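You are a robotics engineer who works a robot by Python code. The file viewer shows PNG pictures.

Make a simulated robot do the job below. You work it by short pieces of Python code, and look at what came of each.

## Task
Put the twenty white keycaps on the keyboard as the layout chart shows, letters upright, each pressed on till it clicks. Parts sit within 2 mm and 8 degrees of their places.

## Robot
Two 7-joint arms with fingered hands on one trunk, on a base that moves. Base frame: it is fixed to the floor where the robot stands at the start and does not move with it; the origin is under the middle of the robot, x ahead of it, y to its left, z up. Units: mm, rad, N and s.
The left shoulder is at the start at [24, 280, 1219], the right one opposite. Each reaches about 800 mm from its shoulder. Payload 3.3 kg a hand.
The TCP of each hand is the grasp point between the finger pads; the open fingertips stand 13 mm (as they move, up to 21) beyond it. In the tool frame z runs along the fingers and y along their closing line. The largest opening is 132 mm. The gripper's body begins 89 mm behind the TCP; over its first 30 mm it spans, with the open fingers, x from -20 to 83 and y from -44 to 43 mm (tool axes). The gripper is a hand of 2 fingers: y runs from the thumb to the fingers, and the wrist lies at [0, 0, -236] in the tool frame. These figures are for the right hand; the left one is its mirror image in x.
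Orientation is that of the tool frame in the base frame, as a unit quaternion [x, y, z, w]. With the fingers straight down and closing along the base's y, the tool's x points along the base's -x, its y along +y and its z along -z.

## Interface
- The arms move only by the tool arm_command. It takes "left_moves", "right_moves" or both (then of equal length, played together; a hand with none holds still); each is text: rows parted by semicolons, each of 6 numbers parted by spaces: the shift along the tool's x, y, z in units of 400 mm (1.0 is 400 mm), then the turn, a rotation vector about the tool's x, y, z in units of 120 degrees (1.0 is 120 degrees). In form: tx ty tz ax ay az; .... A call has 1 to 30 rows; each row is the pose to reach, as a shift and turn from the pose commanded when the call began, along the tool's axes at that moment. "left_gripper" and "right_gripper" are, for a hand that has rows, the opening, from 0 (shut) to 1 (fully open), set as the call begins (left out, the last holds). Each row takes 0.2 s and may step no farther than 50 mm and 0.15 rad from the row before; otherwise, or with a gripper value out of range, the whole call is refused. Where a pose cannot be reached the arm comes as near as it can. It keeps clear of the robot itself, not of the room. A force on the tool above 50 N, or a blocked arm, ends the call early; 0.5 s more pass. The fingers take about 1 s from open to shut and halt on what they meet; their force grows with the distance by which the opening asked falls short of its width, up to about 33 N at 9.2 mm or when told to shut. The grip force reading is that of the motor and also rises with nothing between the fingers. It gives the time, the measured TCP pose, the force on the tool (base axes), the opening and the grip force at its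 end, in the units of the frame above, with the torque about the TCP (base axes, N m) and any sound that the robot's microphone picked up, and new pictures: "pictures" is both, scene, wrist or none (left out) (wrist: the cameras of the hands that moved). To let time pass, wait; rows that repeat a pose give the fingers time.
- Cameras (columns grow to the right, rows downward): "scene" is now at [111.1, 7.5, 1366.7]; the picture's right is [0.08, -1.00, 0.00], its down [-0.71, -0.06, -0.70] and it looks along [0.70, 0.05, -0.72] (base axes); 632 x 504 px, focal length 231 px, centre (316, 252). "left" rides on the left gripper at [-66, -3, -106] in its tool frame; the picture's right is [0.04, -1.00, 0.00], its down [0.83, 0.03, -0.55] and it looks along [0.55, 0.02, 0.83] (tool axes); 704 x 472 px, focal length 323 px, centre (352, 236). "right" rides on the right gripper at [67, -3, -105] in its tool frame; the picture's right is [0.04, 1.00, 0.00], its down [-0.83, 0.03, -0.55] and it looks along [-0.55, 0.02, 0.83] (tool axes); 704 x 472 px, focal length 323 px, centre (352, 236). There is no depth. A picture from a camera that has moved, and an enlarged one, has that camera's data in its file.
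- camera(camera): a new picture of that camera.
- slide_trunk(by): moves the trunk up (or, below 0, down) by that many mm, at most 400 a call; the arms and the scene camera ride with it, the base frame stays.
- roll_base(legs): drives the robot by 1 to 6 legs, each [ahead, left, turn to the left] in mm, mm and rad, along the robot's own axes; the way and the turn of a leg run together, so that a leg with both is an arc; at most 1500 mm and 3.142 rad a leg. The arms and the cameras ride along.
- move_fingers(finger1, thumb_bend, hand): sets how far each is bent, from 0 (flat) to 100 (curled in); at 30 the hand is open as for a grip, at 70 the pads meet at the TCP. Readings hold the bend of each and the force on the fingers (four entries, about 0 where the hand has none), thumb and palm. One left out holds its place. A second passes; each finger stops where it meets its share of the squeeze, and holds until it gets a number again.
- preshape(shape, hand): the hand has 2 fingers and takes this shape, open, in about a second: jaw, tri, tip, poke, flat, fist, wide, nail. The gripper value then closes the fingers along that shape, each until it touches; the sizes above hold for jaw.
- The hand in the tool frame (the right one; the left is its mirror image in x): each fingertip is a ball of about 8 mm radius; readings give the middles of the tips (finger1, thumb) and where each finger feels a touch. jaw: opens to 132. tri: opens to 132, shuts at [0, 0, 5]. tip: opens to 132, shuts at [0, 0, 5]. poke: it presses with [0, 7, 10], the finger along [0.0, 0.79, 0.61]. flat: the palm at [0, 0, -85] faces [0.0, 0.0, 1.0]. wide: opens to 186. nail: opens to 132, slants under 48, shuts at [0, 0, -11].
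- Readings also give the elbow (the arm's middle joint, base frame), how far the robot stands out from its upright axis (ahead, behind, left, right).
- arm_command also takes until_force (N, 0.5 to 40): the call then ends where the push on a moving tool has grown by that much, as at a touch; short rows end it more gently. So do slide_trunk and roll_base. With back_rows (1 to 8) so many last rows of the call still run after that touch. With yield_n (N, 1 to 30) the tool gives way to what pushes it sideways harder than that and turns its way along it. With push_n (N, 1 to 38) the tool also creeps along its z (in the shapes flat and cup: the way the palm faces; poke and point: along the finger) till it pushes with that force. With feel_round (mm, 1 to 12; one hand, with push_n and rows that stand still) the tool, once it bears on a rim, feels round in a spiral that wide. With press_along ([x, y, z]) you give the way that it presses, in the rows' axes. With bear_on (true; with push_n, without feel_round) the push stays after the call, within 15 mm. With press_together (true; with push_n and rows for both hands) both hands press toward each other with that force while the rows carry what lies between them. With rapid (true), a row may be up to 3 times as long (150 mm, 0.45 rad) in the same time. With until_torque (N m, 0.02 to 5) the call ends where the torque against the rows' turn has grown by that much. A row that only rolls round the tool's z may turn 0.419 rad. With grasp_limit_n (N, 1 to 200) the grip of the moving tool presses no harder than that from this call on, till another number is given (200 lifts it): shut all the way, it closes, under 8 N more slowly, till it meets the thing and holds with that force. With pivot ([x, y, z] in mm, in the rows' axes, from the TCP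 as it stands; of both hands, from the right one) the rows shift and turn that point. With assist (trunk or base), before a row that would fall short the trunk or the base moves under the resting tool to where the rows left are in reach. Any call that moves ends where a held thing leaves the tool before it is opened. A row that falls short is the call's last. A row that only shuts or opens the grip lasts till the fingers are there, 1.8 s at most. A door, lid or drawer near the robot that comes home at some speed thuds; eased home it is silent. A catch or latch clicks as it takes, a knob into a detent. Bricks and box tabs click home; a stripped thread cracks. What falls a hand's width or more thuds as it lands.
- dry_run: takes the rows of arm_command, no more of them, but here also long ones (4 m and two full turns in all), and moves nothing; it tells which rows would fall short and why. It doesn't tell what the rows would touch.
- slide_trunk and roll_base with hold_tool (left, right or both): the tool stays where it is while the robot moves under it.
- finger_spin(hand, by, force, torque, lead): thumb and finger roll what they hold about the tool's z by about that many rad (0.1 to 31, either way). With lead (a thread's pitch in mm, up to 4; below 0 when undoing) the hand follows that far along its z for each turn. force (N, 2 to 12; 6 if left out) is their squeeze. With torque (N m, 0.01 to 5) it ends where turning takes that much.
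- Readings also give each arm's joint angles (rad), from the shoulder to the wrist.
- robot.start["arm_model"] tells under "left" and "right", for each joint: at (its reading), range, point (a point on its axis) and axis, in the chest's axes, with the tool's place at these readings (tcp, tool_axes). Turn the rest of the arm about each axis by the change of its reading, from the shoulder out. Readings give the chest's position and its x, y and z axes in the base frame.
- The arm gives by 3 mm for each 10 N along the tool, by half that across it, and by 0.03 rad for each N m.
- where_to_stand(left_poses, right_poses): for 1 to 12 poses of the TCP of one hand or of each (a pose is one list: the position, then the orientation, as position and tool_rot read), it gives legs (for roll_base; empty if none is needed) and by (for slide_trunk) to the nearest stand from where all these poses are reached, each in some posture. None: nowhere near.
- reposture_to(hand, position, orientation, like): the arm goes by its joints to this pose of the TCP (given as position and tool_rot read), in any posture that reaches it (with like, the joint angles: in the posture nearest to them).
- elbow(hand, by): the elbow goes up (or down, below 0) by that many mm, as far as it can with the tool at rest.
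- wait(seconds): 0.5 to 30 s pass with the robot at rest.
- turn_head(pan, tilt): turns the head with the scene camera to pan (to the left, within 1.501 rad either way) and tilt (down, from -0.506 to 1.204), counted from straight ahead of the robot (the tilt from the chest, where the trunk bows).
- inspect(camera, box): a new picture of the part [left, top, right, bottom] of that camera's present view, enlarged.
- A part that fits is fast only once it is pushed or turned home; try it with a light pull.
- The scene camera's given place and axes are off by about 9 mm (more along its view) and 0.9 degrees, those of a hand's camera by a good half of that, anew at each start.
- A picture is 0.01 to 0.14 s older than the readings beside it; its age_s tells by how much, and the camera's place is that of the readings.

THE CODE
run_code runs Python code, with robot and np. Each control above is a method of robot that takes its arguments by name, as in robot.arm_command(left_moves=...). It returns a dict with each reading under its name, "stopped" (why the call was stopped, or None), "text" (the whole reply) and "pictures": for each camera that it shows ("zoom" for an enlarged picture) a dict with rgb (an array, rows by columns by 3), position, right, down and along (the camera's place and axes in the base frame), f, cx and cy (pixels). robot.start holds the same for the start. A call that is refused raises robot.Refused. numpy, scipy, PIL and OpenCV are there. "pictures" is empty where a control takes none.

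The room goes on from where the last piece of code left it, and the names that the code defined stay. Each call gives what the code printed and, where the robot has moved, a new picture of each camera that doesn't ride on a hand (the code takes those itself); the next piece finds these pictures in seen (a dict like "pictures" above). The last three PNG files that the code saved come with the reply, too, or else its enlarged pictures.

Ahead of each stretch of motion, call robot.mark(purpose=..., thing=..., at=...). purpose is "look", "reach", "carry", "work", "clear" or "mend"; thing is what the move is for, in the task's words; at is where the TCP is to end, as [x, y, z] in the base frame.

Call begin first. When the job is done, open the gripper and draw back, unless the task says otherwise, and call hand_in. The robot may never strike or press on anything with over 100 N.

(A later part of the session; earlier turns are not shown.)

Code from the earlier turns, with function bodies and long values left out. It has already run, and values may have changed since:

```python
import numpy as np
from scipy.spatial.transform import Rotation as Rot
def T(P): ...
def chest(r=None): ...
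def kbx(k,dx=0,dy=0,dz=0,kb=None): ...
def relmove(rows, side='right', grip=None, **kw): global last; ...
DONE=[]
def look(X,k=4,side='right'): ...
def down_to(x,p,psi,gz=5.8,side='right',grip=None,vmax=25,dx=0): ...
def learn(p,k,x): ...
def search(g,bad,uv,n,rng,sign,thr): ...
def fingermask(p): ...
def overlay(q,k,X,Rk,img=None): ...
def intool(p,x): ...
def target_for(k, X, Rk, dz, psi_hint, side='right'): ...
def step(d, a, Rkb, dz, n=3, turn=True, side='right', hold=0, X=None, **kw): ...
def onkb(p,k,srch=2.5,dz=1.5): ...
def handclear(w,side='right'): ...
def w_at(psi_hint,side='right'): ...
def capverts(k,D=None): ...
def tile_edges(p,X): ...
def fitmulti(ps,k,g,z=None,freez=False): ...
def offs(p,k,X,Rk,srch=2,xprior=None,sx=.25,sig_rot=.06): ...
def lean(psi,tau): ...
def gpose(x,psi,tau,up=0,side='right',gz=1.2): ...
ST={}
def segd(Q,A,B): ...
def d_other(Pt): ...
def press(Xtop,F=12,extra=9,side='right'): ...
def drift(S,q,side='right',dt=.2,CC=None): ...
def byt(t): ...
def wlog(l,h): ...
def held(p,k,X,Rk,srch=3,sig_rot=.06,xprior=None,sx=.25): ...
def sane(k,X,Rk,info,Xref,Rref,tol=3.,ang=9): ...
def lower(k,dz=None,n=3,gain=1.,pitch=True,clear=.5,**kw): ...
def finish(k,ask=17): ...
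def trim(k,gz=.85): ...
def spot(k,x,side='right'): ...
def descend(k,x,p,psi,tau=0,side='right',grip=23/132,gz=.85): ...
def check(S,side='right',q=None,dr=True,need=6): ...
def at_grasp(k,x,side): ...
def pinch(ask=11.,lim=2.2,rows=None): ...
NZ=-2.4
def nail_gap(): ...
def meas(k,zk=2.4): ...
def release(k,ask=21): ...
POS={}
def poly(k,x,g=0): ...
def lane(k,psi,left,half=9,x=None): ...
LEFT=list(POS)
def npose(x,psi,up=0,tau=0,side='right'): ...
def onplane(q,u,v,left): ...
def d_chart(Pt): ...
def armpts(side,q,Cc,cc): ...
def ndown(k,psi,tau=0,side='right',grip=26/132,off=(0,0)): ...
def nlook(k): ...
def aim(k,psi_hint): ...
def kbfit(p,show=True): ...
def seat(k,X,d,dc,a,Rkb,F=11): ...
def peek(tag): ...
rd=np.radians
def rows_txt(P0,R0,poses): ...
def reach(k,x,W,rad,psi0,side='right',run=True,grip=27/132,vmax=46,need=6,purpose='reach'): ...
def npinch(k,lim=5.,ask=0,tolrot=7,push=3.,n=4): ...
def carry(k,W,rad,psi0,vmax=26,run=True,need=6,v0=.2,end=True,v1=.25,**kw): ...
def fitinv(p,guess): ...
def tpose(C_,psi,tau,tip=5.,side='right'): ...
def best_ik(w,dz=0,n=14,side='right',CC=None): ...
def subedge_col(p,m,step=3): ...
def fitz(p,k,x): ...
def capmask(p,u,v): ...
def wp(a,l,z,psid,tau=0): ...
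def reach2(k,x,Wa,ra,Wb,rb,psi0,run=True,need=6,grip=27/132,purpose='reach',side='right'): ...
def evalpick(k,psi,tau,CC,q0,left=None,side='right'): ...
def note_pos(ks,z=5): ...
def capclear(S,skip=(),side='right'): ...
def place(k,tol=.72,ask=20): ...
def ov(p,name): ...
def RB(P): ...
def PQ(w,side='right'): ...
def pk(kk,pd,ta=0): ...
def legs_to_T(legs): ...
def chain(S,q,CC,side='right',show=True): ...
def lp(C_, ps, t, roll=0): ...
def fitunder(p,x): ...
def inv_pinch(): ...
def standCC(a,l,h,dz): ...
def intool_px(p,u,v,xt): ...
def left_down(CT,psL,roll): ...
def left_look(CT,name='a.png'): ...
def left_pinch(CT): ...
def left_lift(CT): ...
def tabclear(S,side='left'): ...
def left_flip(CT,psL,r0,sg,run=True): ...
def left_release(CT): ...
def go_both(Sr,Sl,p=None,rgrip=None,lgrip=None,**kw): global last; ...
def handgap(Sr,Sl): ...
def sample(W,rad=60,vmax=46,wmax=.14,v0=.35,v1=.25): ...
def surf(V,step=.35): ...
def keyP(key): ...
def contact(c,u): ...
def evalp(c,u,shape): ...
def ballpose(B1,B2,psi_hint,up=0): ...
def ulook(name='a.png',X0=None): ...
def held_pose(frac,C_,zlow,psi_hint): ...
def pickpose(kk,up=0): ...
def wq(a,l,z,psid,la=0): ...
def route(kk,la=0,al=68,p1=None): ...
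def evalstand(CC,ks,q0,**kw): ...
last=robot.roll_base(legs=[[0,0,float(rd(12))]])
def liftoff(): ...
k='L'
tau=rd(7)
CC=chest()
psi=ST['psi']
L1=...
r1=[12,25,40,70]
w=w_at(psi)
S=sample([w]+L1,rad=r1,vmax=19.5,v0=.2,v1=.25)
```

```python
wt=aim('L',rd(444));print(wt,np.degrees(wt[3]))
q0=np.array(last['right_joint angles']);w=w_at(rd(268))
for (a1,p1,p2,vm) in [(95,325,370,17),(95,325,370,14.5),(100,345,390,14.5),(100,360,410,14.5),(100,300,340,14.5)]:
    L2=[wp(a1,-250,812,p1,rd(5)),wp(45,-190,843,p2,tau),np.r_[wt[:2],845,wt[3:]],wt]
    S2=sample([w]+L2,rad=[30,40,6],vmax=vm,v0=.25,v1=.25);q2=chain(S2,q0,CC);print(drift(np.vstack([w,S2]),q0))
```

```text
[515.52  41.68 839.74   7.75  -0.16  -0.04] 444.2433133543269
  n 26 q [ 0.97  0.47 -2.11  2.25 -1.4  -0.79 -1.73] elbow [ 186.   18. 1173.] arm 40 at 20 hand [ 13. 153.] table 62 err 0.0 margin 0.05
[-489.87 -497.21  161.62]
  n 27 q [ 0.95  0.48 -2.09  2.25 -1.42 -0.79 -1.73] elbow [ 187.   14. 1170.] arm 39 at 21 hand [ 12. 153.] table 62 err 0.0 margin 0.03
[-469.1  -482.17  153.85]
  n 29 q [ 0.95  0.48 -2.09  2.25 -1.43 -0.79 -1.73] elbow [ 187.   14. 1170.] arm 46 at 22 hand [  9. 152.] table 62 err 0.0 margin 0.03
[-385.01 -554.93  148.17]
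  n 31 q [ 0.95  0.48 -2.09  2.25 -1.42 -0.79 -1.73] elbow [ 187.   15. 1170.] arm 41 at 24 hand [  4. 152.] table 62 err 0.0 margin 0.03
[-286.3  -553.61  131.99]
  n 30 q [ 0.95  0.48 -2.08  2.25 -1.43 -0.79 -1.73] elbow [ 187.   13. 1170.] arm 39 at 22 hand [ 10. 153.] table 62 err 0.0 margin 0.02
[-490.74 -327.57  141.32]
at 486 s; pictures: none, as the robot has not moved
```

```python
import time
def evalpath(w,W,rad,q0,vmax,CC,v0=.25,v1=.25):
    S=sample([w]+W,rad=rad,vmax=vmax,v0=v0,v1=v1)
    if len(S)>30:return None
    hc=np.array([handclear(w_) for w_ in S]).min()
    if hc<8:return None
    return len(S),hc,drift(np.vstack([w,S]),q0,CC=CC)
rng=np.random.default_rng(0);res=[];t0=time.time()
def mk(p):return [wp(p[0],-250,812,p[1],rd(p[2])),wp(p[3],-195,843,p[4],rd(p[5])),wp(p[6],p[7],844,p[8],rd(p[9])),np.r_[wt[:2],845,wt[3:]],wt]
lo=np.array([85,270,0,35,280,0,20,-110,320,0]);hi=np.array([115,340,9,70,380,9,65,-45,430,9])
while time.time()-t0<50:
    p=lo+(hi-lo)*rng.random(10) if len(res)<30 or rng.random()<.2 else np.clip(res[rng.integers(4)][1]+(hi-lo)*.12*rng.standard_normal(10),lo,hi)
    if not p[1]<p[4]<p[8]:continue
    e=evalpath(w,mk(p),[30,40,30,6],q0,17,CC)
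    if e:res.append((e[2][2]+.15*abs(e[2][0])+.03*abs(e[2][1]),p,e));res.sort(key=lambda r:r[0])
for r_ in res[:5]:print(round(r_[0]),r_[1].round(),r_[2])
print(len(res))
```

```text
179 [103. 314.   4.  59. 325.   1.  64. -91. 430.   7.] (30, np.float64(8.642775733559205), array([-183.36, -458.98,  138.22]))
180 [105. 308.   4.  56. 318.   2.  60. -95. 430.   7.] (30, np.float64(8.848850880932655), array([-185.1 , -483.98,  138.08]))
183 [ 97. 306.   4.  63. 318.   2.  59. -95. 428.   9.] (30, np.float64(9.372547363405122), array([-195.64, -431.02,  140.38]))
184 [ 95. 324.   6.  65. 325.   6.  65. -77. 430.   6.] (30, np.float64(9.765883023634206), array([-181.83, -487.42,  142.02]))
184 [103. 316.   4.  54. 319.   2.  65. -80. 430.   6.] (30, np.float64(8.910322660367104), array([-184.98, -488.38,  141.64]))
378
at 486 s; pictures: none, as the robot has not moved
```

```python
La=[wp(88,-245,804,335,rd(7))]
carry(k,La,10,rd(268),vmax=13,v0=.25,end=False,need=5,run=False)
if ST['ok']:carry(k,La,10,rd(268),vmax=13,v0=.25,end=False,need=5)
```

```text
rows 12 hand to chart 13 at 10 to wall 153 | sim q [-0.18  1.45 -1.65  1.99  0.26 -0.41 -1.84] elbow [ 236.66 -267.56 1277.65] arm clear 61 max err 0.0
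    every row is in reach
    swing [-0.41  1.88 15.69]
rows 12 hand to chart 13 at 10 to wall 153 | sim q [-0.18  1.45 -1.65  1.99  0.26 -0.41 -1.84] elbow [ 236.66 -267.56 1277.65] arm clear 61 max err 0.0
    every row is in reach
    swing [-0.41  1.88 15.69]
t 489.8 stop None pos [ 582.2 -152.8  802.3] T [  89.18 -243.02  802.3 ] F [0.4, 0.2, 0.1] open 11.0 grip 1.7
    ["right joints allow a turn about the tool's z of: [4.887, -1.047]"]
    n 12 err [ 1.37  1.86 -1.7 ] [-0.12 -0.06 -0.18] q [-0.2   1.44 -1.63  1.98  0.27 -0.41 -1.85] elbow [ 235.13 -263.56 1275.7 ]
  tips [[0.6, 12.9, -11.4], [-0.4, -15.0, -11.5]] [[0.6, 7.4, -6.7], [-0.5, -7.7, -7.0]] [1.5, 0.0, 0.1, 0.1, 1.5, 0.1]
  in hand [ 1.76 -0.06 -9.81] creep 0.22 [-1.21 -0.07  0.25] (146, 118, 0.18, [0.06, -0.66], 0.99)
at 490 s; pictures: scene, b.png
```

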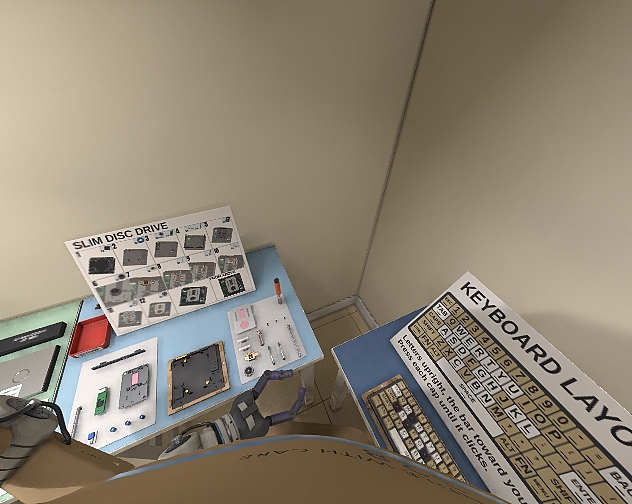

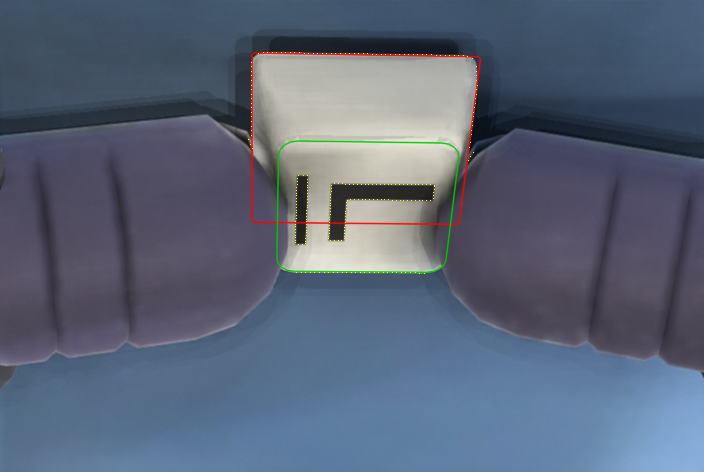

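```python
wt=aim('L',rd(444));q0=np.array(last['right_joint angles']);w=w_at(rd(335));print(np.degrees(wt[3:]))
res=[];t0=time.time()
def mk(p):return [wp(p[0],p[1],843,p[2],rd(p[3])),wp(p[4],p[5],844,p[6],rd(p[7])),np.r_[wt[:2],844.5,wt[3:]],wt]
lo=np.array([25,-205,335,-2,15,-120,345,-2,8.]);hi=np.array([70,-185,385,9,65,-45,440,9,16.])
while time.time()-t0<40:
    p=lo+(hi-lo)*rng.random(9) if len(res)<30 or rng.random()<.2 else np.clip(res[rng.integers(4)][1]+(hi-lo)*.12*rng.standard_normal(9),lo,hi)
    if not p[2]<p[6]:continue
    e=evalpath(w,mk(p),[25,35,5],q0,p[8],CC)
    if e:res.append((e[2][2]+.15*abs(e[2][0])+.03*abs(e[2][1]),p,e));res.sort(key=lambda r:r[0])
for r_ in res[:5]:print(round(r_[0]),r_[1].round(1),r_[2])
print(len(res))
```

```text
[444.4   -9.04  -1.08]
101 [  49.6 -194.7  385.     6.2   55.4 -120.   440.     4.5    8.5] (30, np.float64(10.749153662459094), array([ -93.99, -318.59,   76.93]))
101 [  54.1 -192.5  385.     5.7   53.8 -113.7  435.8    4.3    8.5] (30, np.float64(9.925261956064013), array([-106.87, -315.14,   75.62]))
102 [  38.4 -197.   385.     6.5   60.4 -106.   440.     4.5    9.1] (30, np.float64(10.94039787828472), array([ -89.89, -313.09,   78.95]))
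102 [  47.2 -195.4  385.     5.8   54.4 -101.9  440.     1.5    8.6] (30, np.float64(10.805785480885003), array([ -82.38, -374.03,   78.27]))
102 [  44.5 -196.4  383.     6.    47.4 -108.8  440.     4.1    8.5] (30, np.float64(10.8543183215933), array([-101.  , -330.41,   76.97]))
364
at 490 s; pictures: none, as the robot has not moved
```

```python
p=res[0][1];d=carry(k,mk(p),[25,35,5],rd(335),vmax=p[8],v0=.25,need=5)
```

```text
rows 30 hand to chart 11 at 0 to wall 236 | sim q [ 0.92  0.53 -2.02  2.25 -1.43 -0.79 -1.81] elbow [ 194.68   -2.31 1168.74] arm clear 44 max err 0.0
    every row is in reach
    swing [ -94.72 -312.51   75.92]
t 496.9 stop None pos [515.   39.6 840.8] T [  3.25 -58.22 840.8 ] F [-0.7, 0.0, 0.6] open 11.1 grip 1.5
    ["right joints allow a turn about the tool's z of: [4.712, -1.222]"]
    n 30 err [-0.49 -2.07  0.92] [-0.01  0.14 -0.03] q [ 0.95  0.51 -2.1   2.27 -1.38 -0.81 -1.77] elbow [ 195.75    7.87 1174.3 ]
  tips [[0.6, 12.9, -11.4], [-0.4, -15.0, -11.5]] [[0.9, 6.6, -7.2], [1.4, -8.0, -8.8]] [1.2, 0.1, 0.1, 0.0, 1.3, 0.0]
  kb feats 14 shift [0.27 1.14 0.68] [-0.04  0.01 -0.07] res 0.09
  in hand [ 1.77 -0.38 -9.35] creep 0.48 [-1.07 -1.91  0.56] (134, 116, 0.23, [0.07, -1.36], 0.98) 
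  from seat (right, back, up) [ 1.72 -1.2  17.24] turn [ 1.03 -1.7  -0.54]
at 497 s; pictures: scene, b.png
```

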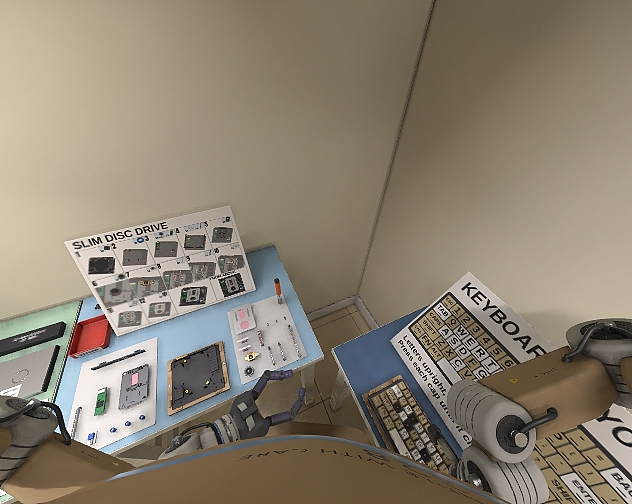

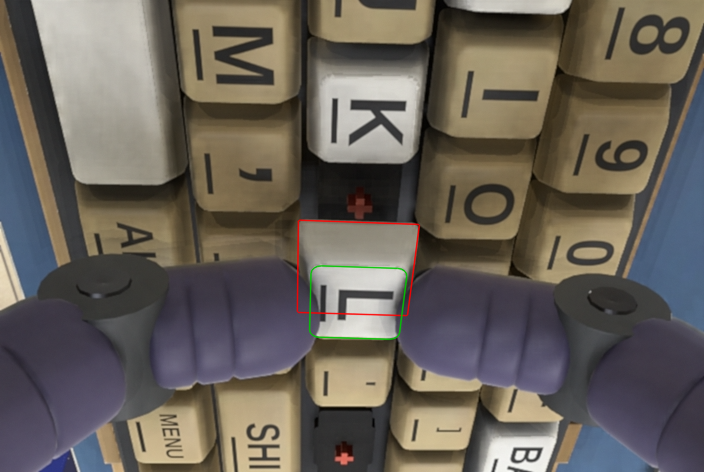

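```python
place('L');print(DONE,LEFT)
```

```text
aim dz 9.1 shift [2.77 0.81 7.83] turn [-0.08  0.02 -0.53]
t 498.0 stop None pos [517.9  42.  833.8] T [  5.9  -55.54 833.8 ] F [0.1, -0.6, -0.3] open 11.1 grip 2.5
    ["right joints allow a turn about the tool's z of: [4.887, -1.222]"]
  tips [[0.6, 12.9, -11.4], [-0.4, -15.0, -11.5]] [[1.6, 7.0, -6.7], [1.5, -7.9, -9.3]] [1.2, 0.1, 0.0, 0.1, 1.3, 0.0]
  kb feats 14 shift [ 0.69  0.72 -1.02] [-0.02 -0.    0.1 ] res 0.05
  in hand [ 1.79 -0.38 -9.3 ] creep 0.08 [-0.43  1.66 -0.08] (135, 123, 0.2, [0.14, -0.42], 0.96) 
  from seat (right, back, up) [0.51 0.74 8.66] turn [ 1.42 -0.13  0.13]
  aim dz 8.8 shift [ 0.44 -0.66 -0.19] turn [ 0.02 -0.    0.13]
t 498.6 stop None pos [518.1  42.  833.3] T [  6.1  -55.52 833.3 ] F [1.0, 0.3, 0.1] open 11.1 grip 1.8
    ["right joints allow a turn about the tool's z of: [4.887, -1.222]"]
  tips [[0.6, 12.9, -11.4], [-0.4, -15.0, -11.5]] [[0.9, 6.9, -7.5], [0.7, -8.0, -9.3]] [1.2, 0.0, 0.0, 0.0, 1.3, 0.0]
  kb feats 16 shift [ 0.43  0.95 -0.43] [0.03 0.05 0.02] res 0.09
  in hand [ 1.79 -0.38 -9.31] creep 0.0 [-0.03 -0.01 -0.02] (135, 122, 0.19, [0.14, -0.42], 0.97) 
  from seat (right, back, up) [-0.35  0.05  8.79] turn [ 1.42 -0.11  0.18]
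  gap 1.1
t 499.7 stop None pos [518.2  42.  833.3] T [  6.2  -55.51 833.3 ] F [-0.6, -0.3, 0.7] open 19.3 grip 0.1
    ["right joints allow a turn about the tool's z of: [4.887, -1.222]"]
  tips [[-0.3, 18.2, -11.3], [-0.5, -19.2, -10.3]] None
  kb feats 17 shift [ 0.22  0.87 -0.38] [-0.03  0.08  0.02] res 0.09
  in tool [ 2.51 -0.52 -1.78] (146, 111, 0.1, [-0.14, -0.28], 1.0) | top from seat [-0.15  0.19  1.25] if centred [-0.02  0.2   1.1 ] turn [-0.06 -0.35  0.78]
Traceback (most recent call last):
  File "code157", line 7, in place
    print('  gap',round(gap,1));finish(k,ask)
                                ~~~~~~^^^^^^^
  File "code72", line 6, in finish
    X,Rk,d,dc,a,Rkb,Xk,im=release(k,ask);seat(k,X,d,dc,a,Rkb)
                                         ~~~~^^^^^^^^^^^^^^^^
  File "code101", line 9, in seat
    relmove([np.r_[lat-up*n,rv]],side=side,grasp_limit_n=15,pivot=[0,0,NZ]);lat=0*lat;gap+=up;n=Rot.from_rotvec(np.radians(rv)).inv().apply(n)
    ~~~~~~~^^^^^^^^^^^^^^^^^^^^^^^^^^^^^^^^^^^^^^^^^^^^^^^^^^^^^^^^^^^^^^^^
  File "code24", line 8, in relmove
    r=robot.arm_command(**a,**kw);last=r;LOG.append(r);brief(r,side);return r
Refused: row 1 steps farther than a row can; nothing moved
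at 500 s; pictures: scene, b.png, a.png
```

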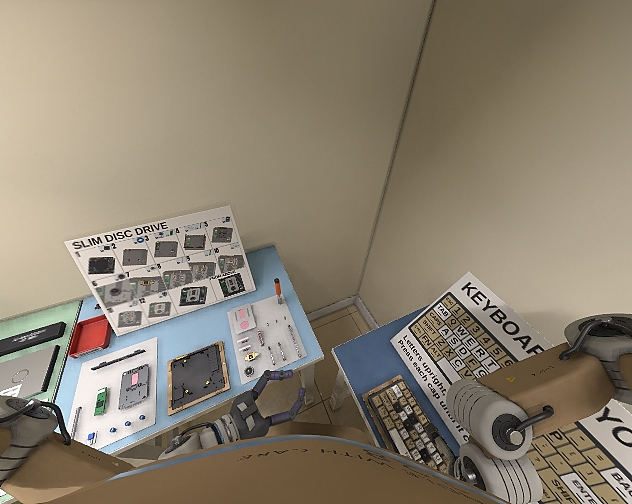

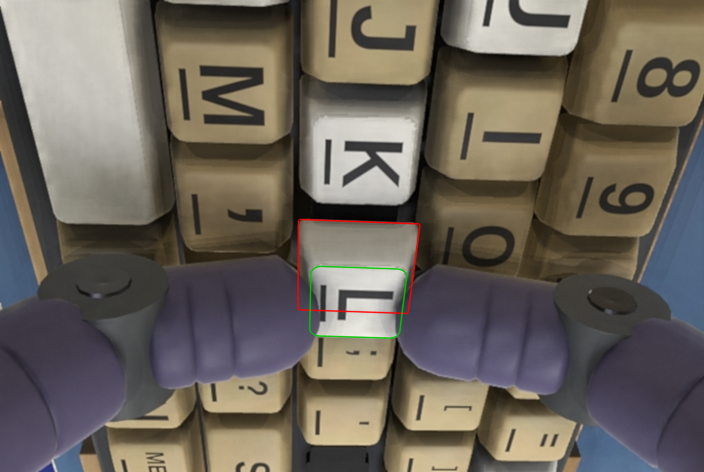

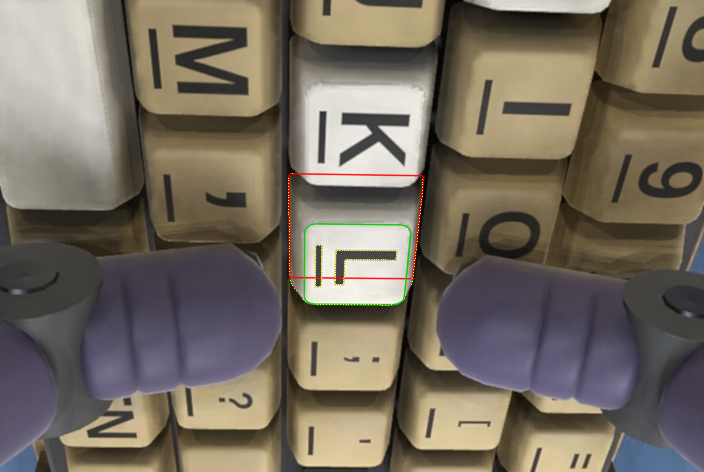

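```python
def seat(k,X,d,dc,a,Rkb,F=11):
    side=ST['side'];assert np.abs(dc[:2]).max()<.8 and dc[2]<2.2 and np.abs(a).max()<4,'not on its stem'
    robot.mark(purpose='work',thing='keycap '+k,at=[float(v) for v in kbx(k,dz=3)])
    Xt=X-Rkb@(d-dc);Xt[1]+=1.;n=-Rkb[:,2];gap=(Xt-[0,0,NZ])@n;lat=Xt-[0,0,NZ]-gap*n;up=max(0,3.2-gap)
    py=np.degrees(np.arctan2(n[0],n[2]));rv=np.array([0,py,0] if abs(py)>2.5 else [0,0,0],float)
    if up>.8:
        row=np.r_[lat-up*n,rv];m=int(np.ceil(max(abs(py),1)/8.))
        relmove([row*(i+1)/m for i in range(m)],side=side,grasp_limit_n=15,pivot=[0,0,NZ]);lat=0*lat;gap+=up;n=Rot.from_rotvec(np.radians(rv)).inv().apply(n)
    zs=[0,0]+list(np.arange(max(gap,1.5),gap+10,1.6))
    r=relmove([lat+z*n for z in zs],side=side,grip=0,until_force=F,grasp_limit_n=15)
    if 'snap' in r['text'] or 'click' in r['text']:DONE.append(k);print('  CLICK',k,len(DONE))
    else:print('  NO CLICK')
X,Rk,d,dc,a,Rkb,Xk,im=ST['on'];seat('L',X,d,dc,a,Rkb)
if 'L' in DONE:LEFT.remove('L')
print(DONE,LEFT)
```

```text
t 500.6 stop None pos [517.1  44.4 834.3] T [  4.86 -53.24 834.3 ] F [0.0, -0.4, 0.3] open 19.5 grip 0.0
    ["right joints allow a turn about the tool's z of: [5.061, -1.047]"]
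t 503.2 stop stopped in row 7 (right hand): the force on the tool changed by as much as was asked; the commanded pose now lies on the row's line, as far along as the tool got pos [517.6  44.5 830.3] T [  5.35 -53.09 830.3 ] F [-1.0, 0.3, 3.2] open 0.0 grip 15.1
    ["right joints allow a turn about the tool's z of: [5.061, -1.047]", 'heard: snap', "stopped in row 7 (right hand): the force on the tool changed by as much as was asked; the commanded pose now lies on the row's line, as far along as the tool got"]
  CLICK L 15
['Y', 'SPACE', 'N', 'B', 'S', 'G', 'BACK', 'W', 'R', 'TAB', 'K', 'T', 'U', 'C', 'L'] ['ENTER', 'E', 'A', 'H', 'D']
at 503 s; pictures: scene
```

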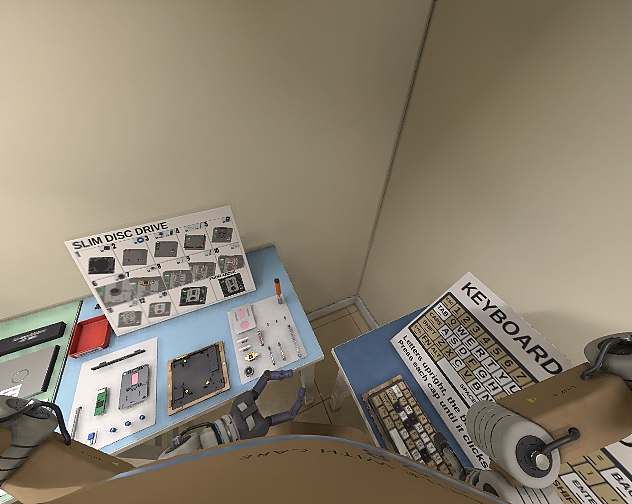

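```python
k='E'; x=POS[k]; psi=rd(265.7); print(lane(k,psi,LEFT))
for t_ in(-4,0,4):print(t_,handclear(npose(x,psi,0,rd(t_))),handclear(npose(x,psi,28,rd(t_))))
tau=0;w0=w_at(rd(444));print(T(w0[:3]))
Wa=[np.r_[w0[:2],850,w0[3:]],wp(40,-110,858,410),wp(45,-195,860,365),wp(75,-255,860,330),wp(200,-258,856,268)]
Wb=[wp(356,-256,850,198),wp(361,-50,846,198,rd(2)),wp(352,40,842,235),npose(x,psi,28,tau)]
reach2(k,x,Wa,[12,30,40,50],Wb,[60,30,30],rd(444),run=False)
```

```text
((20.2, 'A'), 44)
-4 (np.float64(5.9842379318953505), np.float64(20.66323959471356)) (np.float64(33.70005337715285), np.float64(20.66323959471356))
0 (np.float64(6.030299701602026), np.float64(20.579644491050942)) (np.float64(33.742655757830924), np.float64(20.579644491050942))
4 (np.float64(5.998027881721818), np.float64(20.496049387388155)) (np.float64(33.704679901648895), np.float64(20.496049387388155))
[  5.35 -53.09 830.3 ]
rows 24 hand to chart 31 at 16 to wall 155 | sim q [ 0.29  1.74 -1.91  1.99  0.05 -0.26 -0.62] elbow [ 240.45 -270.56 1359.18] arm clear 56 max err 0.0
    every row is in reach
rows 23 hand to chart 34 at 22 to wall 11 | sim q [ 1.07  0.88 -1.63  1.01 -1.02 -0.04 -0.37] elbow [ 256.29  -56.78 1237.51] arm clear 17 max err 0.0
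ok True
at 503 s; pictures: scene
```

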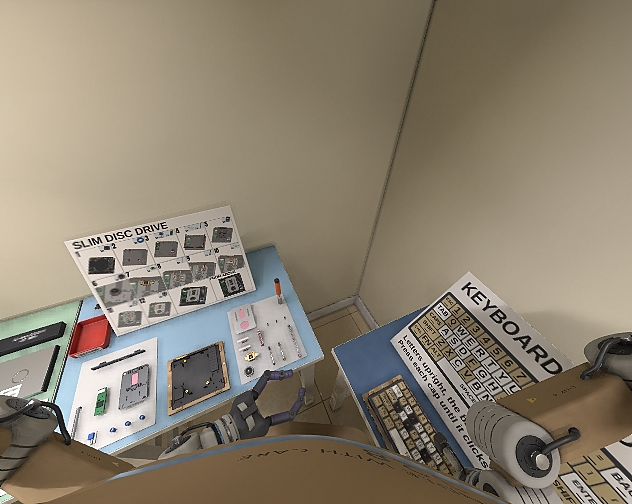

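```python
Wb=[wp(356,-256,850,198),wp(361,-50,846,198,rd(2)),wp(345,40,842,232),npose(x,psi,28,tau)]
x=reach2(k,x,Wa,[12,30,40,50],Wb,[60,30,30],rd(444))
note_pos(['ENTER'],z=3.5)
```

```text
rows 24 hand to chart 31 at 16 to wall 155 | sim q [ 0.29  1.74 -1.91  1.99  0.05 -0.26 -0.62] elbow [ 240.45 -270.56 1359.18] arm clear 56 max err 0.0
    every row is in reach
rows 23 hand to chart 34 at 22 to wall 17 | sim q [ 1.07  0.88 -1.63  1.01 -1.02 -0.04 -0.37] elbow [ 256.28  -56.78 1237.49] arm clear 19 max err 0.0
ok True
t 508.4 stop None pos [ 691.7 -180.3  855.3] T [ 200.86 -259.54  855.3 ] F [0.1, 0.0, -0.2] open 27.2 grip 0.0
    ["right joints allow a turn about the tool's z of: [3.665, -2.269]"]
    n 24 err [ 0.71 -1.61 -0.7 ] [0.06 0.24 0.08] q [ 0.26  1.75 -1.91  2.    0.08 -0.25 -0.63] elbow [ 238.87 -267.81 1359.4 ]
rows 23 hand to chart 34 at 22 to wall 17 | sim q [ 1.06  0.88 -1.59  1.02 -1.05 -0.06 -0.39] elbow [ 256.88  -59.94 1232.95] arm clear 18 max err 0.0
    every row is in reach
t 513.8 stop None pos [861.4 158.2 825.8] T [336.2   94.11 825.8 ] F [-0.2, -0.3, 0.3] open 27.2 grip 0.1
    ["right joints allow a turn about the tool's z of: [6.283, -2.967]"]
    n 23 err [ 1.74 -0.34  0.2 ] [-0.48 -0.08  0.08] q [ 1.06  0.9  -1.61  1.04 -1.02 -0.05 -0.37] elbow [ 258.27  -54.84 1236.3 ]
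  cap [858.85 159.11  -0.07 808.05] -4.2 z by size 807.7 rms 0.27
ENTER [343.   48.  808.3] -0.6 0.24 808.7 moved [-0.51  0.67 -0.01] True
at 514 s; pictures: scene, c.png
```

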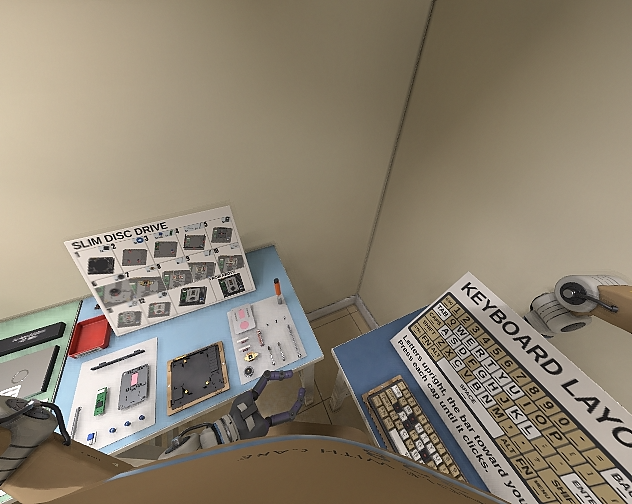

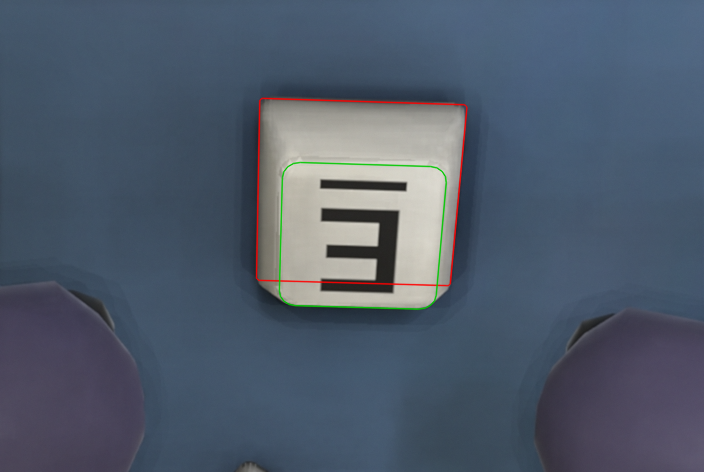

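```python
ndown(k,psi,tau,grip=24/132)
```

```text
t 515.3 stop None pos [859.3 160.2 797.2] T [333.91  95.89 797.2 ] F [1.0, -0.3, 1.1] open 23.8 grip 0.1
    ["right joints allow a turn about the tool's z of: [6.283, -3.142]"]
    n 5 err [ 0.45  1.09 -0.1 ] [-0.1   0.09  0.24] q [ 1.    0.82 -1.63  0.92 -0.96 -0.02 -0.41] elbow [ 249.05  -47.02 1222.  ]
  cap in tool [  1.17  -1.12 -11.08] yaw 90.0 rms 0.4 z by size 808.7 tips [[-0.1, 20.1, -11.4], [1.0, -21.0, -10.5]] [0.1, 0.0, 0.0, 0.1, 1.1, 0.0]
at 515 s; pictures: scene, a.png
```

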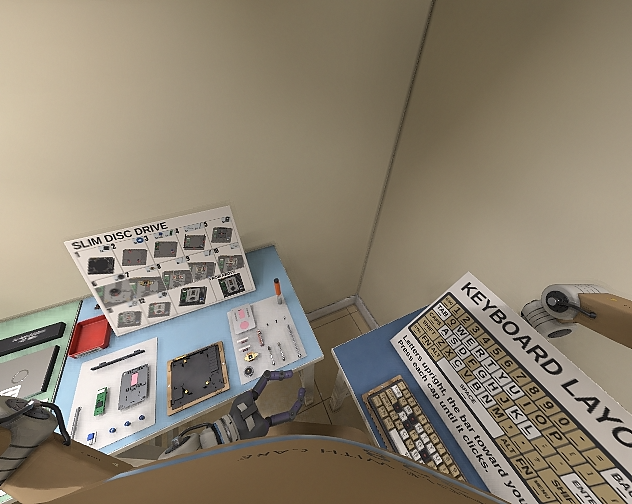

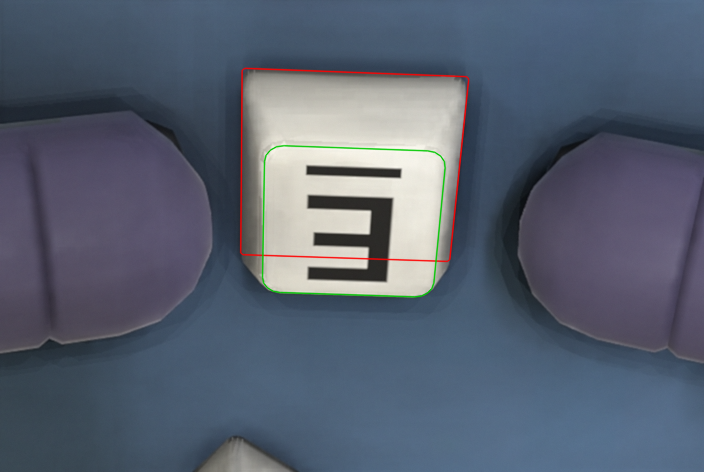

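```python
npinch(k,lim=2.9,push=2.,ask=11);liftoff();psi=ST['psi'];print(np.degrees(psi))
```

```text
t 515.9 stop None pos [859.8 159.8 797. ] T [334.45  95.54 797.  ] F [-0.7, 1.6, 2.7] open 23.6 grip 0.1
    ["right joints allow a turn about the tool's z of: [6.283, -3.142]"]
  set down [1.2, 0.0, 0.0, 0.0, 1.2, 0.0]
  cap in tool [  0.64  -0.79 -10.69] yaw 90.1 rms 0.58 z by size 807.9 tips [[-0.1, 20.1, -11.4], [1.0, -21.0, -10.5]] [1.2, 0.0, 0.0, 0.0, 1.2, 0.0]
t 517.0 stop None pos [858.6 157.4 796.1] T [333.49  93.03 796.1 ] F [0.6, -0.1, 0.9] open 14.1 grip 2.8
    ["right joints allow a turn about the tool's z of: [6.283, -3.142]"]
  tips [[-0.5, 14.6, -12.5], [0.5, -16.3, -11.3]] [[-0.2, 8.6, -8.2], [0.1, -10.5, -8.1]] [1.3, 0.1, 0.0, 0.1, 1.5, 0.0]
  in hand [ -0.8   -0.59 -11.09] [-0.2  -0.26 -0.33] (209, 105, 0.15, [0.05, 0.62], 1.0)
Traceback (most recent call last):
  File "code245", line 1, in <module>
    npinch(k,lim=2.9,push=2.,ask=11);liftoff();psi=ST['psi'];print(np.degrees(psi))
    ~~~~~~^^^^^^^^^^^^^^^^^^^^^^^^^^
  File "code128", line 12, in npinch
    assert min(f[0],f[4])>1.5 and X[2]<-9.1,'poor pinch'
           ^^^^^^^^^^^^^^^^^^^^^^^^^^^^^^^^
AssertionError: poor pinch
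at 517 s; pictures: scene, a.png, b.png
```

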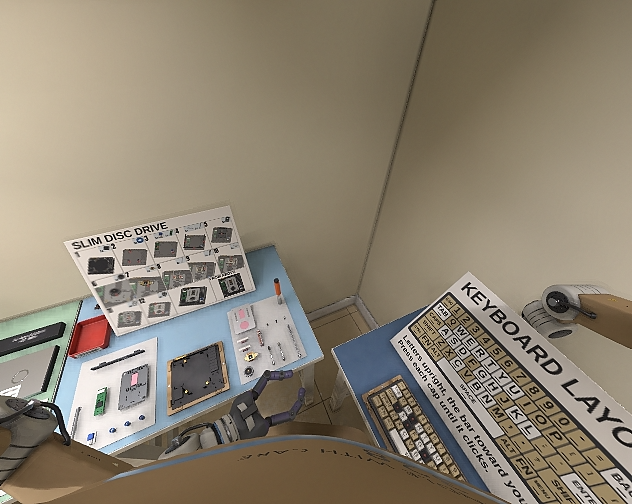

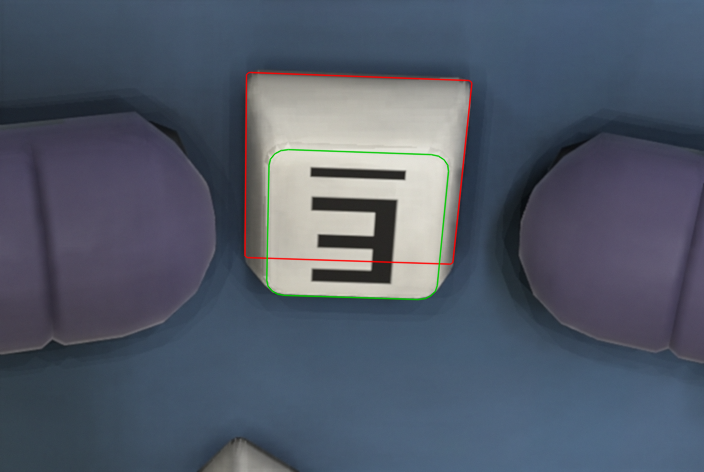

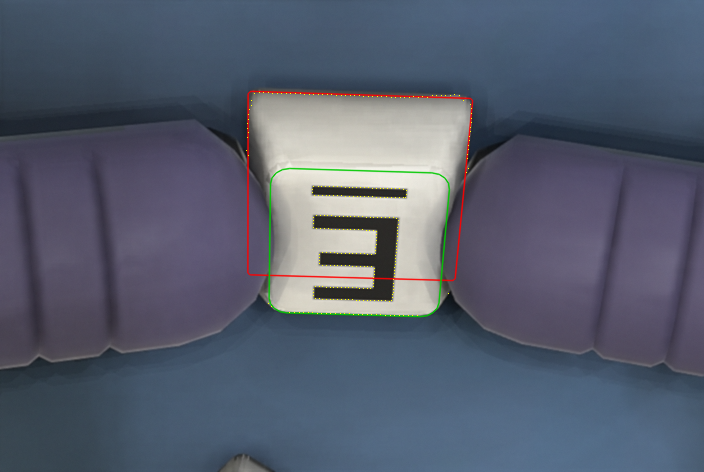

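```python
liftoff();psi=ST['psi'];print(np.degrees(psi))
```

```text
t 518.6 stop None pos [859.2 159.2 800.2] T [333.91  94.88 800.2 ] F [-0.2, 0.3, 0.6] open 13.4 grip 3.1
    ["right joints allow a turn about the tool's z of: [6.283, -3.142]"]
  lifted tips [[0.0, 14.1, -11.3], [0.3, -15.6, -11.5]] [[0.2, 8.4, -7.0], [-0.4, -8.9, -8.9]] [1.9, 0.0, 0.0, 0.0, 2.0, 0.1] 
   in hand [  0.41  -0.47 -12.42] d [ 1.21  0.12 -1.34] [-1.24  1.62  0.11] (209, 111, 0.17, [-0.03, 0.44], 1.0)
265.80602024859746
at 519 s; pictures: scene, b.png
```

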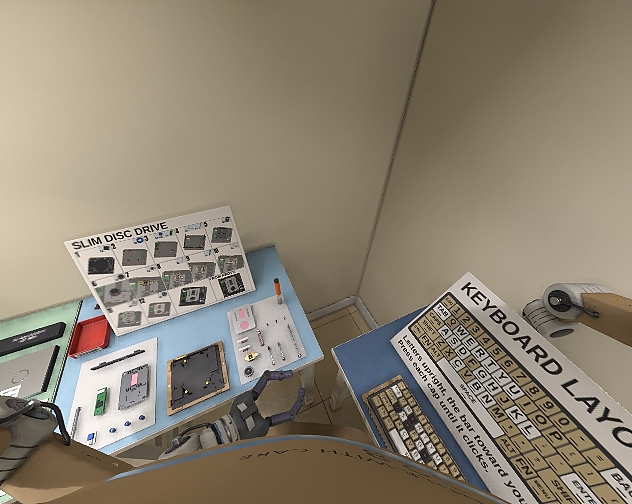

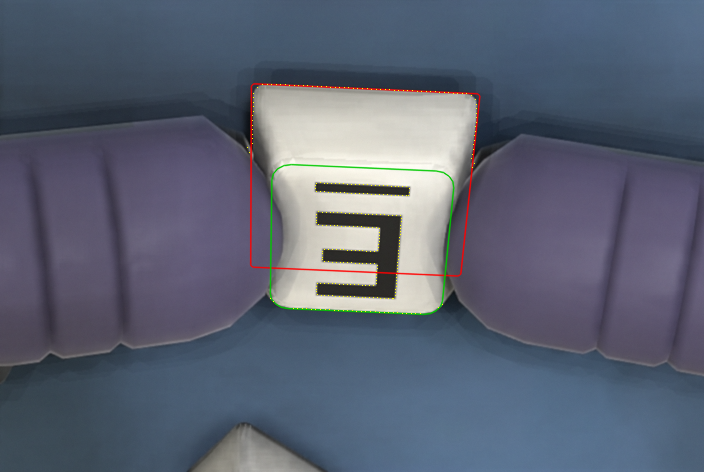

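```python
L1=[wp(337,84,812,260),wp(353,10,812,222),wp(361,-55,806,198,rd(2)),wp(361,-110,804,198,rd(2)),wp(356,-256,804,198,rd(1)),wp(215,-256,804,192)]
r1=[8,30,25,25,70]
w=w_at(psi);S=sample([w]+L1,rad=r1,vmax=19.5,v0=.2,v1=.25);print(len(S),capclear(np.vstack([w,S]),skip=(k,)))
carry(k,L1,r1,psi,vmax=19.5,v0=.2,end=False,need=5,run=False)
```

```text
29 (4.9, 'ENTER', 6.0)
rows 29 hand to chart 10 at 0 to wall 14 | sim q [ 0.04  1.56 -1.68  1.78  0.07 -0.21  0.76] elbow [ 247.37 -257.52 1308.56] arm clear 18 max err 0.0
    every row is in reach
    swing [  9.99  -2.64 168.49]
at 519 s; pictures: scene
```

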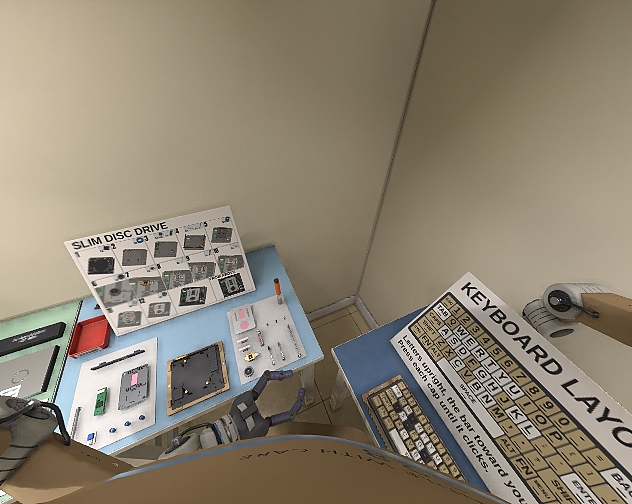

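```python
carry(k,L1,r1,psi,vmax=19.5,v0=.2,end=False,need=5)
wt=aim(k,rd(174));print(np.degrees(wt[3:]),T(wt[:3]))
q0=np.array(last['right_joint angles']);w=w_at(rd(192));CC=chest()
res=[];t0=time.time()
def mk(p):return [wp(p[0],-250,p[7],190),wq(p[1],-195,843,p[2],p[3]),wq(p[4],p[5],844,p[6],p[8]),np.r_[wt[:2],845,wt[3:]],wt]
lo=np.array([85,45,174,0,40,-80,174,806,0,15.]);hi=np.array([130,95,200,12,85,20,200,825,12,20.])
while time.time()-t0<35:
    p=lo+(hi-lo)*rng.random(10) if len(res)<30 or rng.random()<.2 else np.clip(res[rng.integers(4)][1]+(hi-lo)*.12*rng.standard_normal(10),lo,hi)
    e=evalpath(w,mk(p),[30,35,50,6],q0,p[9],CC)
    if e and e[1]>14:res.append((e[2][2]+.15*abs(e[2][0])+.03*abs(e[2][1]),p,e));res.sort(key=lambda r:r[0])
for r_ in res[:5]:print(round(r_[0]),r_[1].round(1),r_[2])
print(len(res))
```

```text
rows 29 hand to chart 10 at 0 to wall 14 | sim q [ 0.04  1.56 -1.68  1.78  0.07 -0.21  0.76] elbow [ 247.37 -257.52 1308.56] arm clear 18 max err 0.0
    every row is in reach
    swing [  9.99  -2.64 168.49]
t 525.6 stop None pos [ 710.  -178.6  804.8] T [ 218.9  -256.03  804.8 ] F [0.3, 0.1, 0.5] open 11.6 grip 1.6
    ["right joints allow a turn about the tool's z of: [2.094, -3.665]"]
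    n 29 err [ 3.88 -0.42  0.8 ] [ 0.4  -0.19 -0.37] q [-0.01  1.57 -1.62  1.77  0.07 -0.21  0.76] elbow [ 244.92 -255.95 1310.2 ]
  tips [[-0.3, 13.8, -9.2], [-0.3, -14.6, -10.9]] [[0.3, 6.9, -8.3], [-0.5, -7.5, -7.1]] [1.3, 0.0, 0.1, 0.0, 1.3, 0.0]
  in hand [  0.19  -0.03 -10.39] creep 1.67 [ 2.32  0.02 -0.02] (209, 108, 0.19, [0.04, -0.09], 0.98)
[174.39   0.92  -1.48] [ 21.9   66.46 838.92]
182 [126.7  95.  197.5   5.2  48.2 -11.2 194.5 825.    2.7  16.4] (30, np.float64(14.022759766482078), array([212.33,  46.44, 148.62]))
183 [124.2  95.  200.    4.8  48.3  -1.1 193.7 824.4   2.9  16.6] (30, np.float64(14.299772735509585), array([213.97,  53.97, 148.93]))
184 [123.5  88.7 195.8   7.6  48.   -9.5 178.4 821.7   2.5  16.5] (30, np.float64(14.301509316928072), array([209.73,  13.83, 152.41]))
184 [124.3  87.9 194.3   6.8  49.1 -12.7 192.9 825.    4.   16.6] (30, np.float64(14.347775707637869), array([215.09,  39.37, 150.94]))
185 [125.4  92.3 200.    8.9  45.2  -1.  182.2 825.    2.2  16.3] (30, np.float64(14.211521670262773), array([203.98,  21.85, 153.31]))
158
at 526 s; pictures: scene, b.png
```

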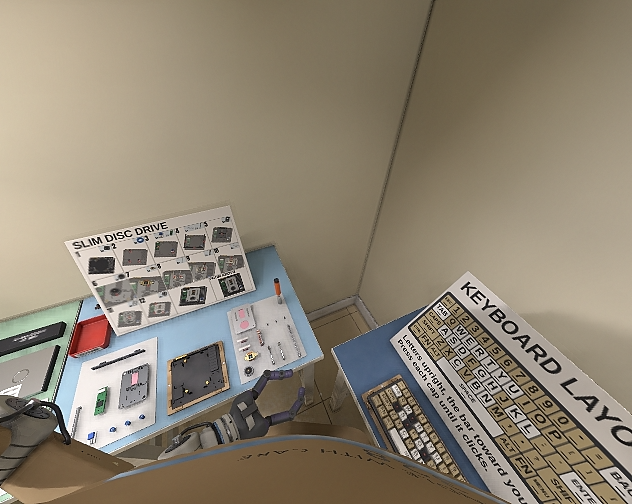

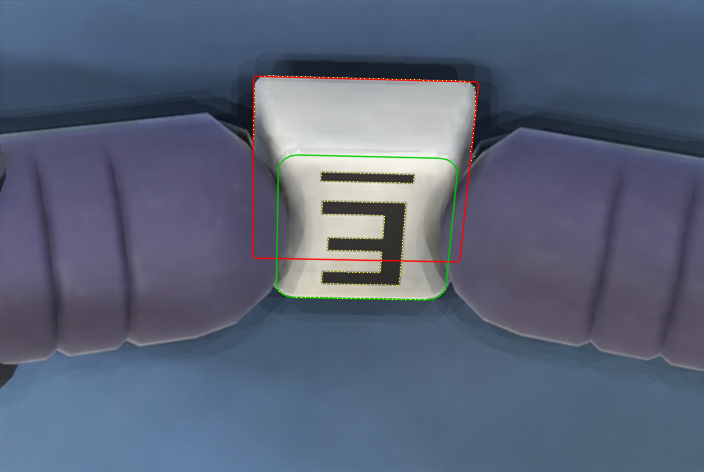

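```python
carry(k,[wp(105,-243,805,192)],10,rd(192),vmax=13,v0=.25,end=False,need=5)
wt=aim(k,rd(174));print(np.degrees(wt[3:]),T(wt[:3]))
q0=np.array(last['right_joint angles']);w=w_at(rd(192));CC=chest()
res=[];t0=time.time()
def mk(p):return [wq(p[0],p[1],843,p[2],p[3]),wq(p[4],p[5],844,p[6],p[7]),np.r_[wt[:2],845,wt[3:]],wt]
lo=np.array([45,-205,174,0,40,-100,174,0,12.]);hi=np.array([100,-185,200,12,85,20,200,12,17.])
while time.time()-t0<35:
    p=lo+(hi-lo)*rng.random(9) if len(res)<30 or rng.random()<.2 else np.clip(res[rng.integers(4)][1]+(hi-lo)*.12*rng.standard_normal(9),lo,hi)
    e=evalpath(w,mk(p),[30,50,6],q0,p[8],CC)
    if e and e[1]>13:res.append((e[2][2]+.15*abs(e[2][0])+.03*abs(e[2][1]),p,e));res.sort(key=lambda r:r[0])
for r_ in res[:5]:print(round(r_[0]),r_[1].round(1),r_[2])
print(len(res))
```

```text
rows 12 hand to chart 11 at 7 to wall 167 | sim q [-0.12  1.43 -1.71  2.04  0.31 -0.59  0.62] elbow [ 236.75 -266.36 1273.33] arm clear 43 max err 0.0
    every row is in reach
    swing [ 0.87 11.76 22.43]
t 528.5 stop None pos [ 598.2 -154.6  804.2] T [ 105.28 -243.22  804.2 ] F [0.6, 0.0, 0.1] open 11.7 grip 2.2
    ["right joints allow a turn about the tool's z of: [2.269, -3.665]"]
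    n 12 err [ 0.25 -0.25 -0.8 ] [-0.07  0.09  0.24] q [-0.14  1.44 -1.7   2.03  0.33 -0.57  0.62] elbow [ 237.83 -259.37 1275.1 ]
  tips [[-0.1, 13.3, -11.2], [-0.3, -14.6, -10.9]] [[-0.2, 6.8, -7.3], [0.1, -7.9, -8.1]] [1.3, 0.1, 0.1, 0.0, 1.2, 0.0]
  in hand [  0.2   -0.58 -10.45] creep -0.04 [-0.75 -0.12  0.09] (209, 109, 0.19, [0.07, -0.01], 1.0)
[174.48   0.19  -1.29] [ 21.89  66.88 838.86]
122 [  94.9 -189.2  188.6    3.7   44.8  -43.3  197.6    5.2   12.5] (30, np.float64(13.507926610519718), array([158.83,  31.5 ,  97.09]))
122 [  92.1 -191.9  184.9    2.7   44.7  -43.6  200.     6.5   12.5] (30, np.float64(14.083889429894185), array([156.82,  34.53,  97.38]))
122 [  93.5 -189.5  188.5    3.5   42.5  -62.9  200.     7.5   12.7] (30, np.float64(14.092309240722773), array([154.58,  29.5 ,  97.92]))
122 [  93.6 -194.   183.6    4.    51.1   -5.1  191.8    3.7   12.5] (30, np.float64(13.290013470093907), array([160.79,  27.39,  97.39]))
122 [  88.8 -194.2  179.6    3.4   51.4  -10.8  188.5    4.    12.5] (30, np.float64(14.083737968841856), array([165.58,  19.81,  96.98]))
240
at 528 s; pictures: scene, b.png
```

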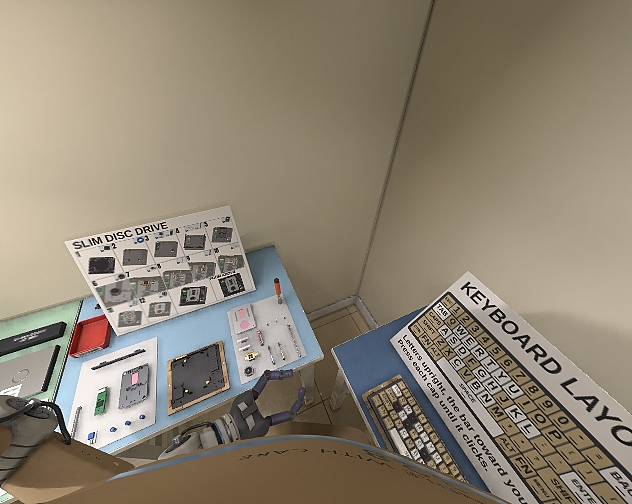

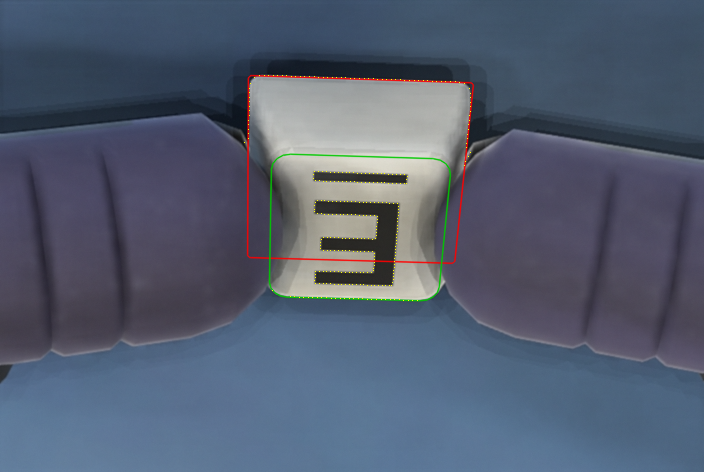

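```python
p=res[1][1];d=carry(k,mk(p),[30,50,6],rd(192),vmax=p[8],v0=.25,need=5)
```

```text
rows 30 hand to chart 14 at 3 to wall 275 | sim q [ 0.86  0.58 -1.63  2.03 -1.43 -0.75  2.51] elbow [ 200.36  -13.   1169.64] arm clear 38 max err 0.0
    every row is in reach
    swing [156.82  34.53  97.38]
t 535.5 stop None pos [545.8 160.8 837. ] T [ 21.89  65.43 837.  ] F [-0.8, -0.4, 0.5] open 11.7 grip 1.9
    ["right joints allow a turn about the tool's z of: [0.349, -5.76]"]
    n 30 err [-0.14 -1.44 -1.86] [-0.09 -0.13  0.03] q [ 0.95  0.57 -1.78  2.06 -1.34 -0.73  2.56] elbow [ 206.26    4.3  1186.7 ]
  tips [[-0.1, 13.3, -11.2], [0.9, -14.9, -11.8]] [[-0.3, 7.0, -6.8], [0.2, -8.9, -6.1]] [1.5, 0.0, 0.0, 0.1, 1.5, 0.0]
  kb feats 20 shift [-0.36 -0.23  0.39] [0.06 0.07 0.06] res 0.13
  in hand [ 0.35 -0.31 -9.89] creep 0.79 [0.44 0.48 0.19] (209, 102, 0.21, [0.06, -0.11], 1.0) 
  from seat (right, back, up) [ 0.56 -1.04 14.15] turn [-0.44 -0.49 -0.2 ]
at 536 s; pictures: scene, b.png
```

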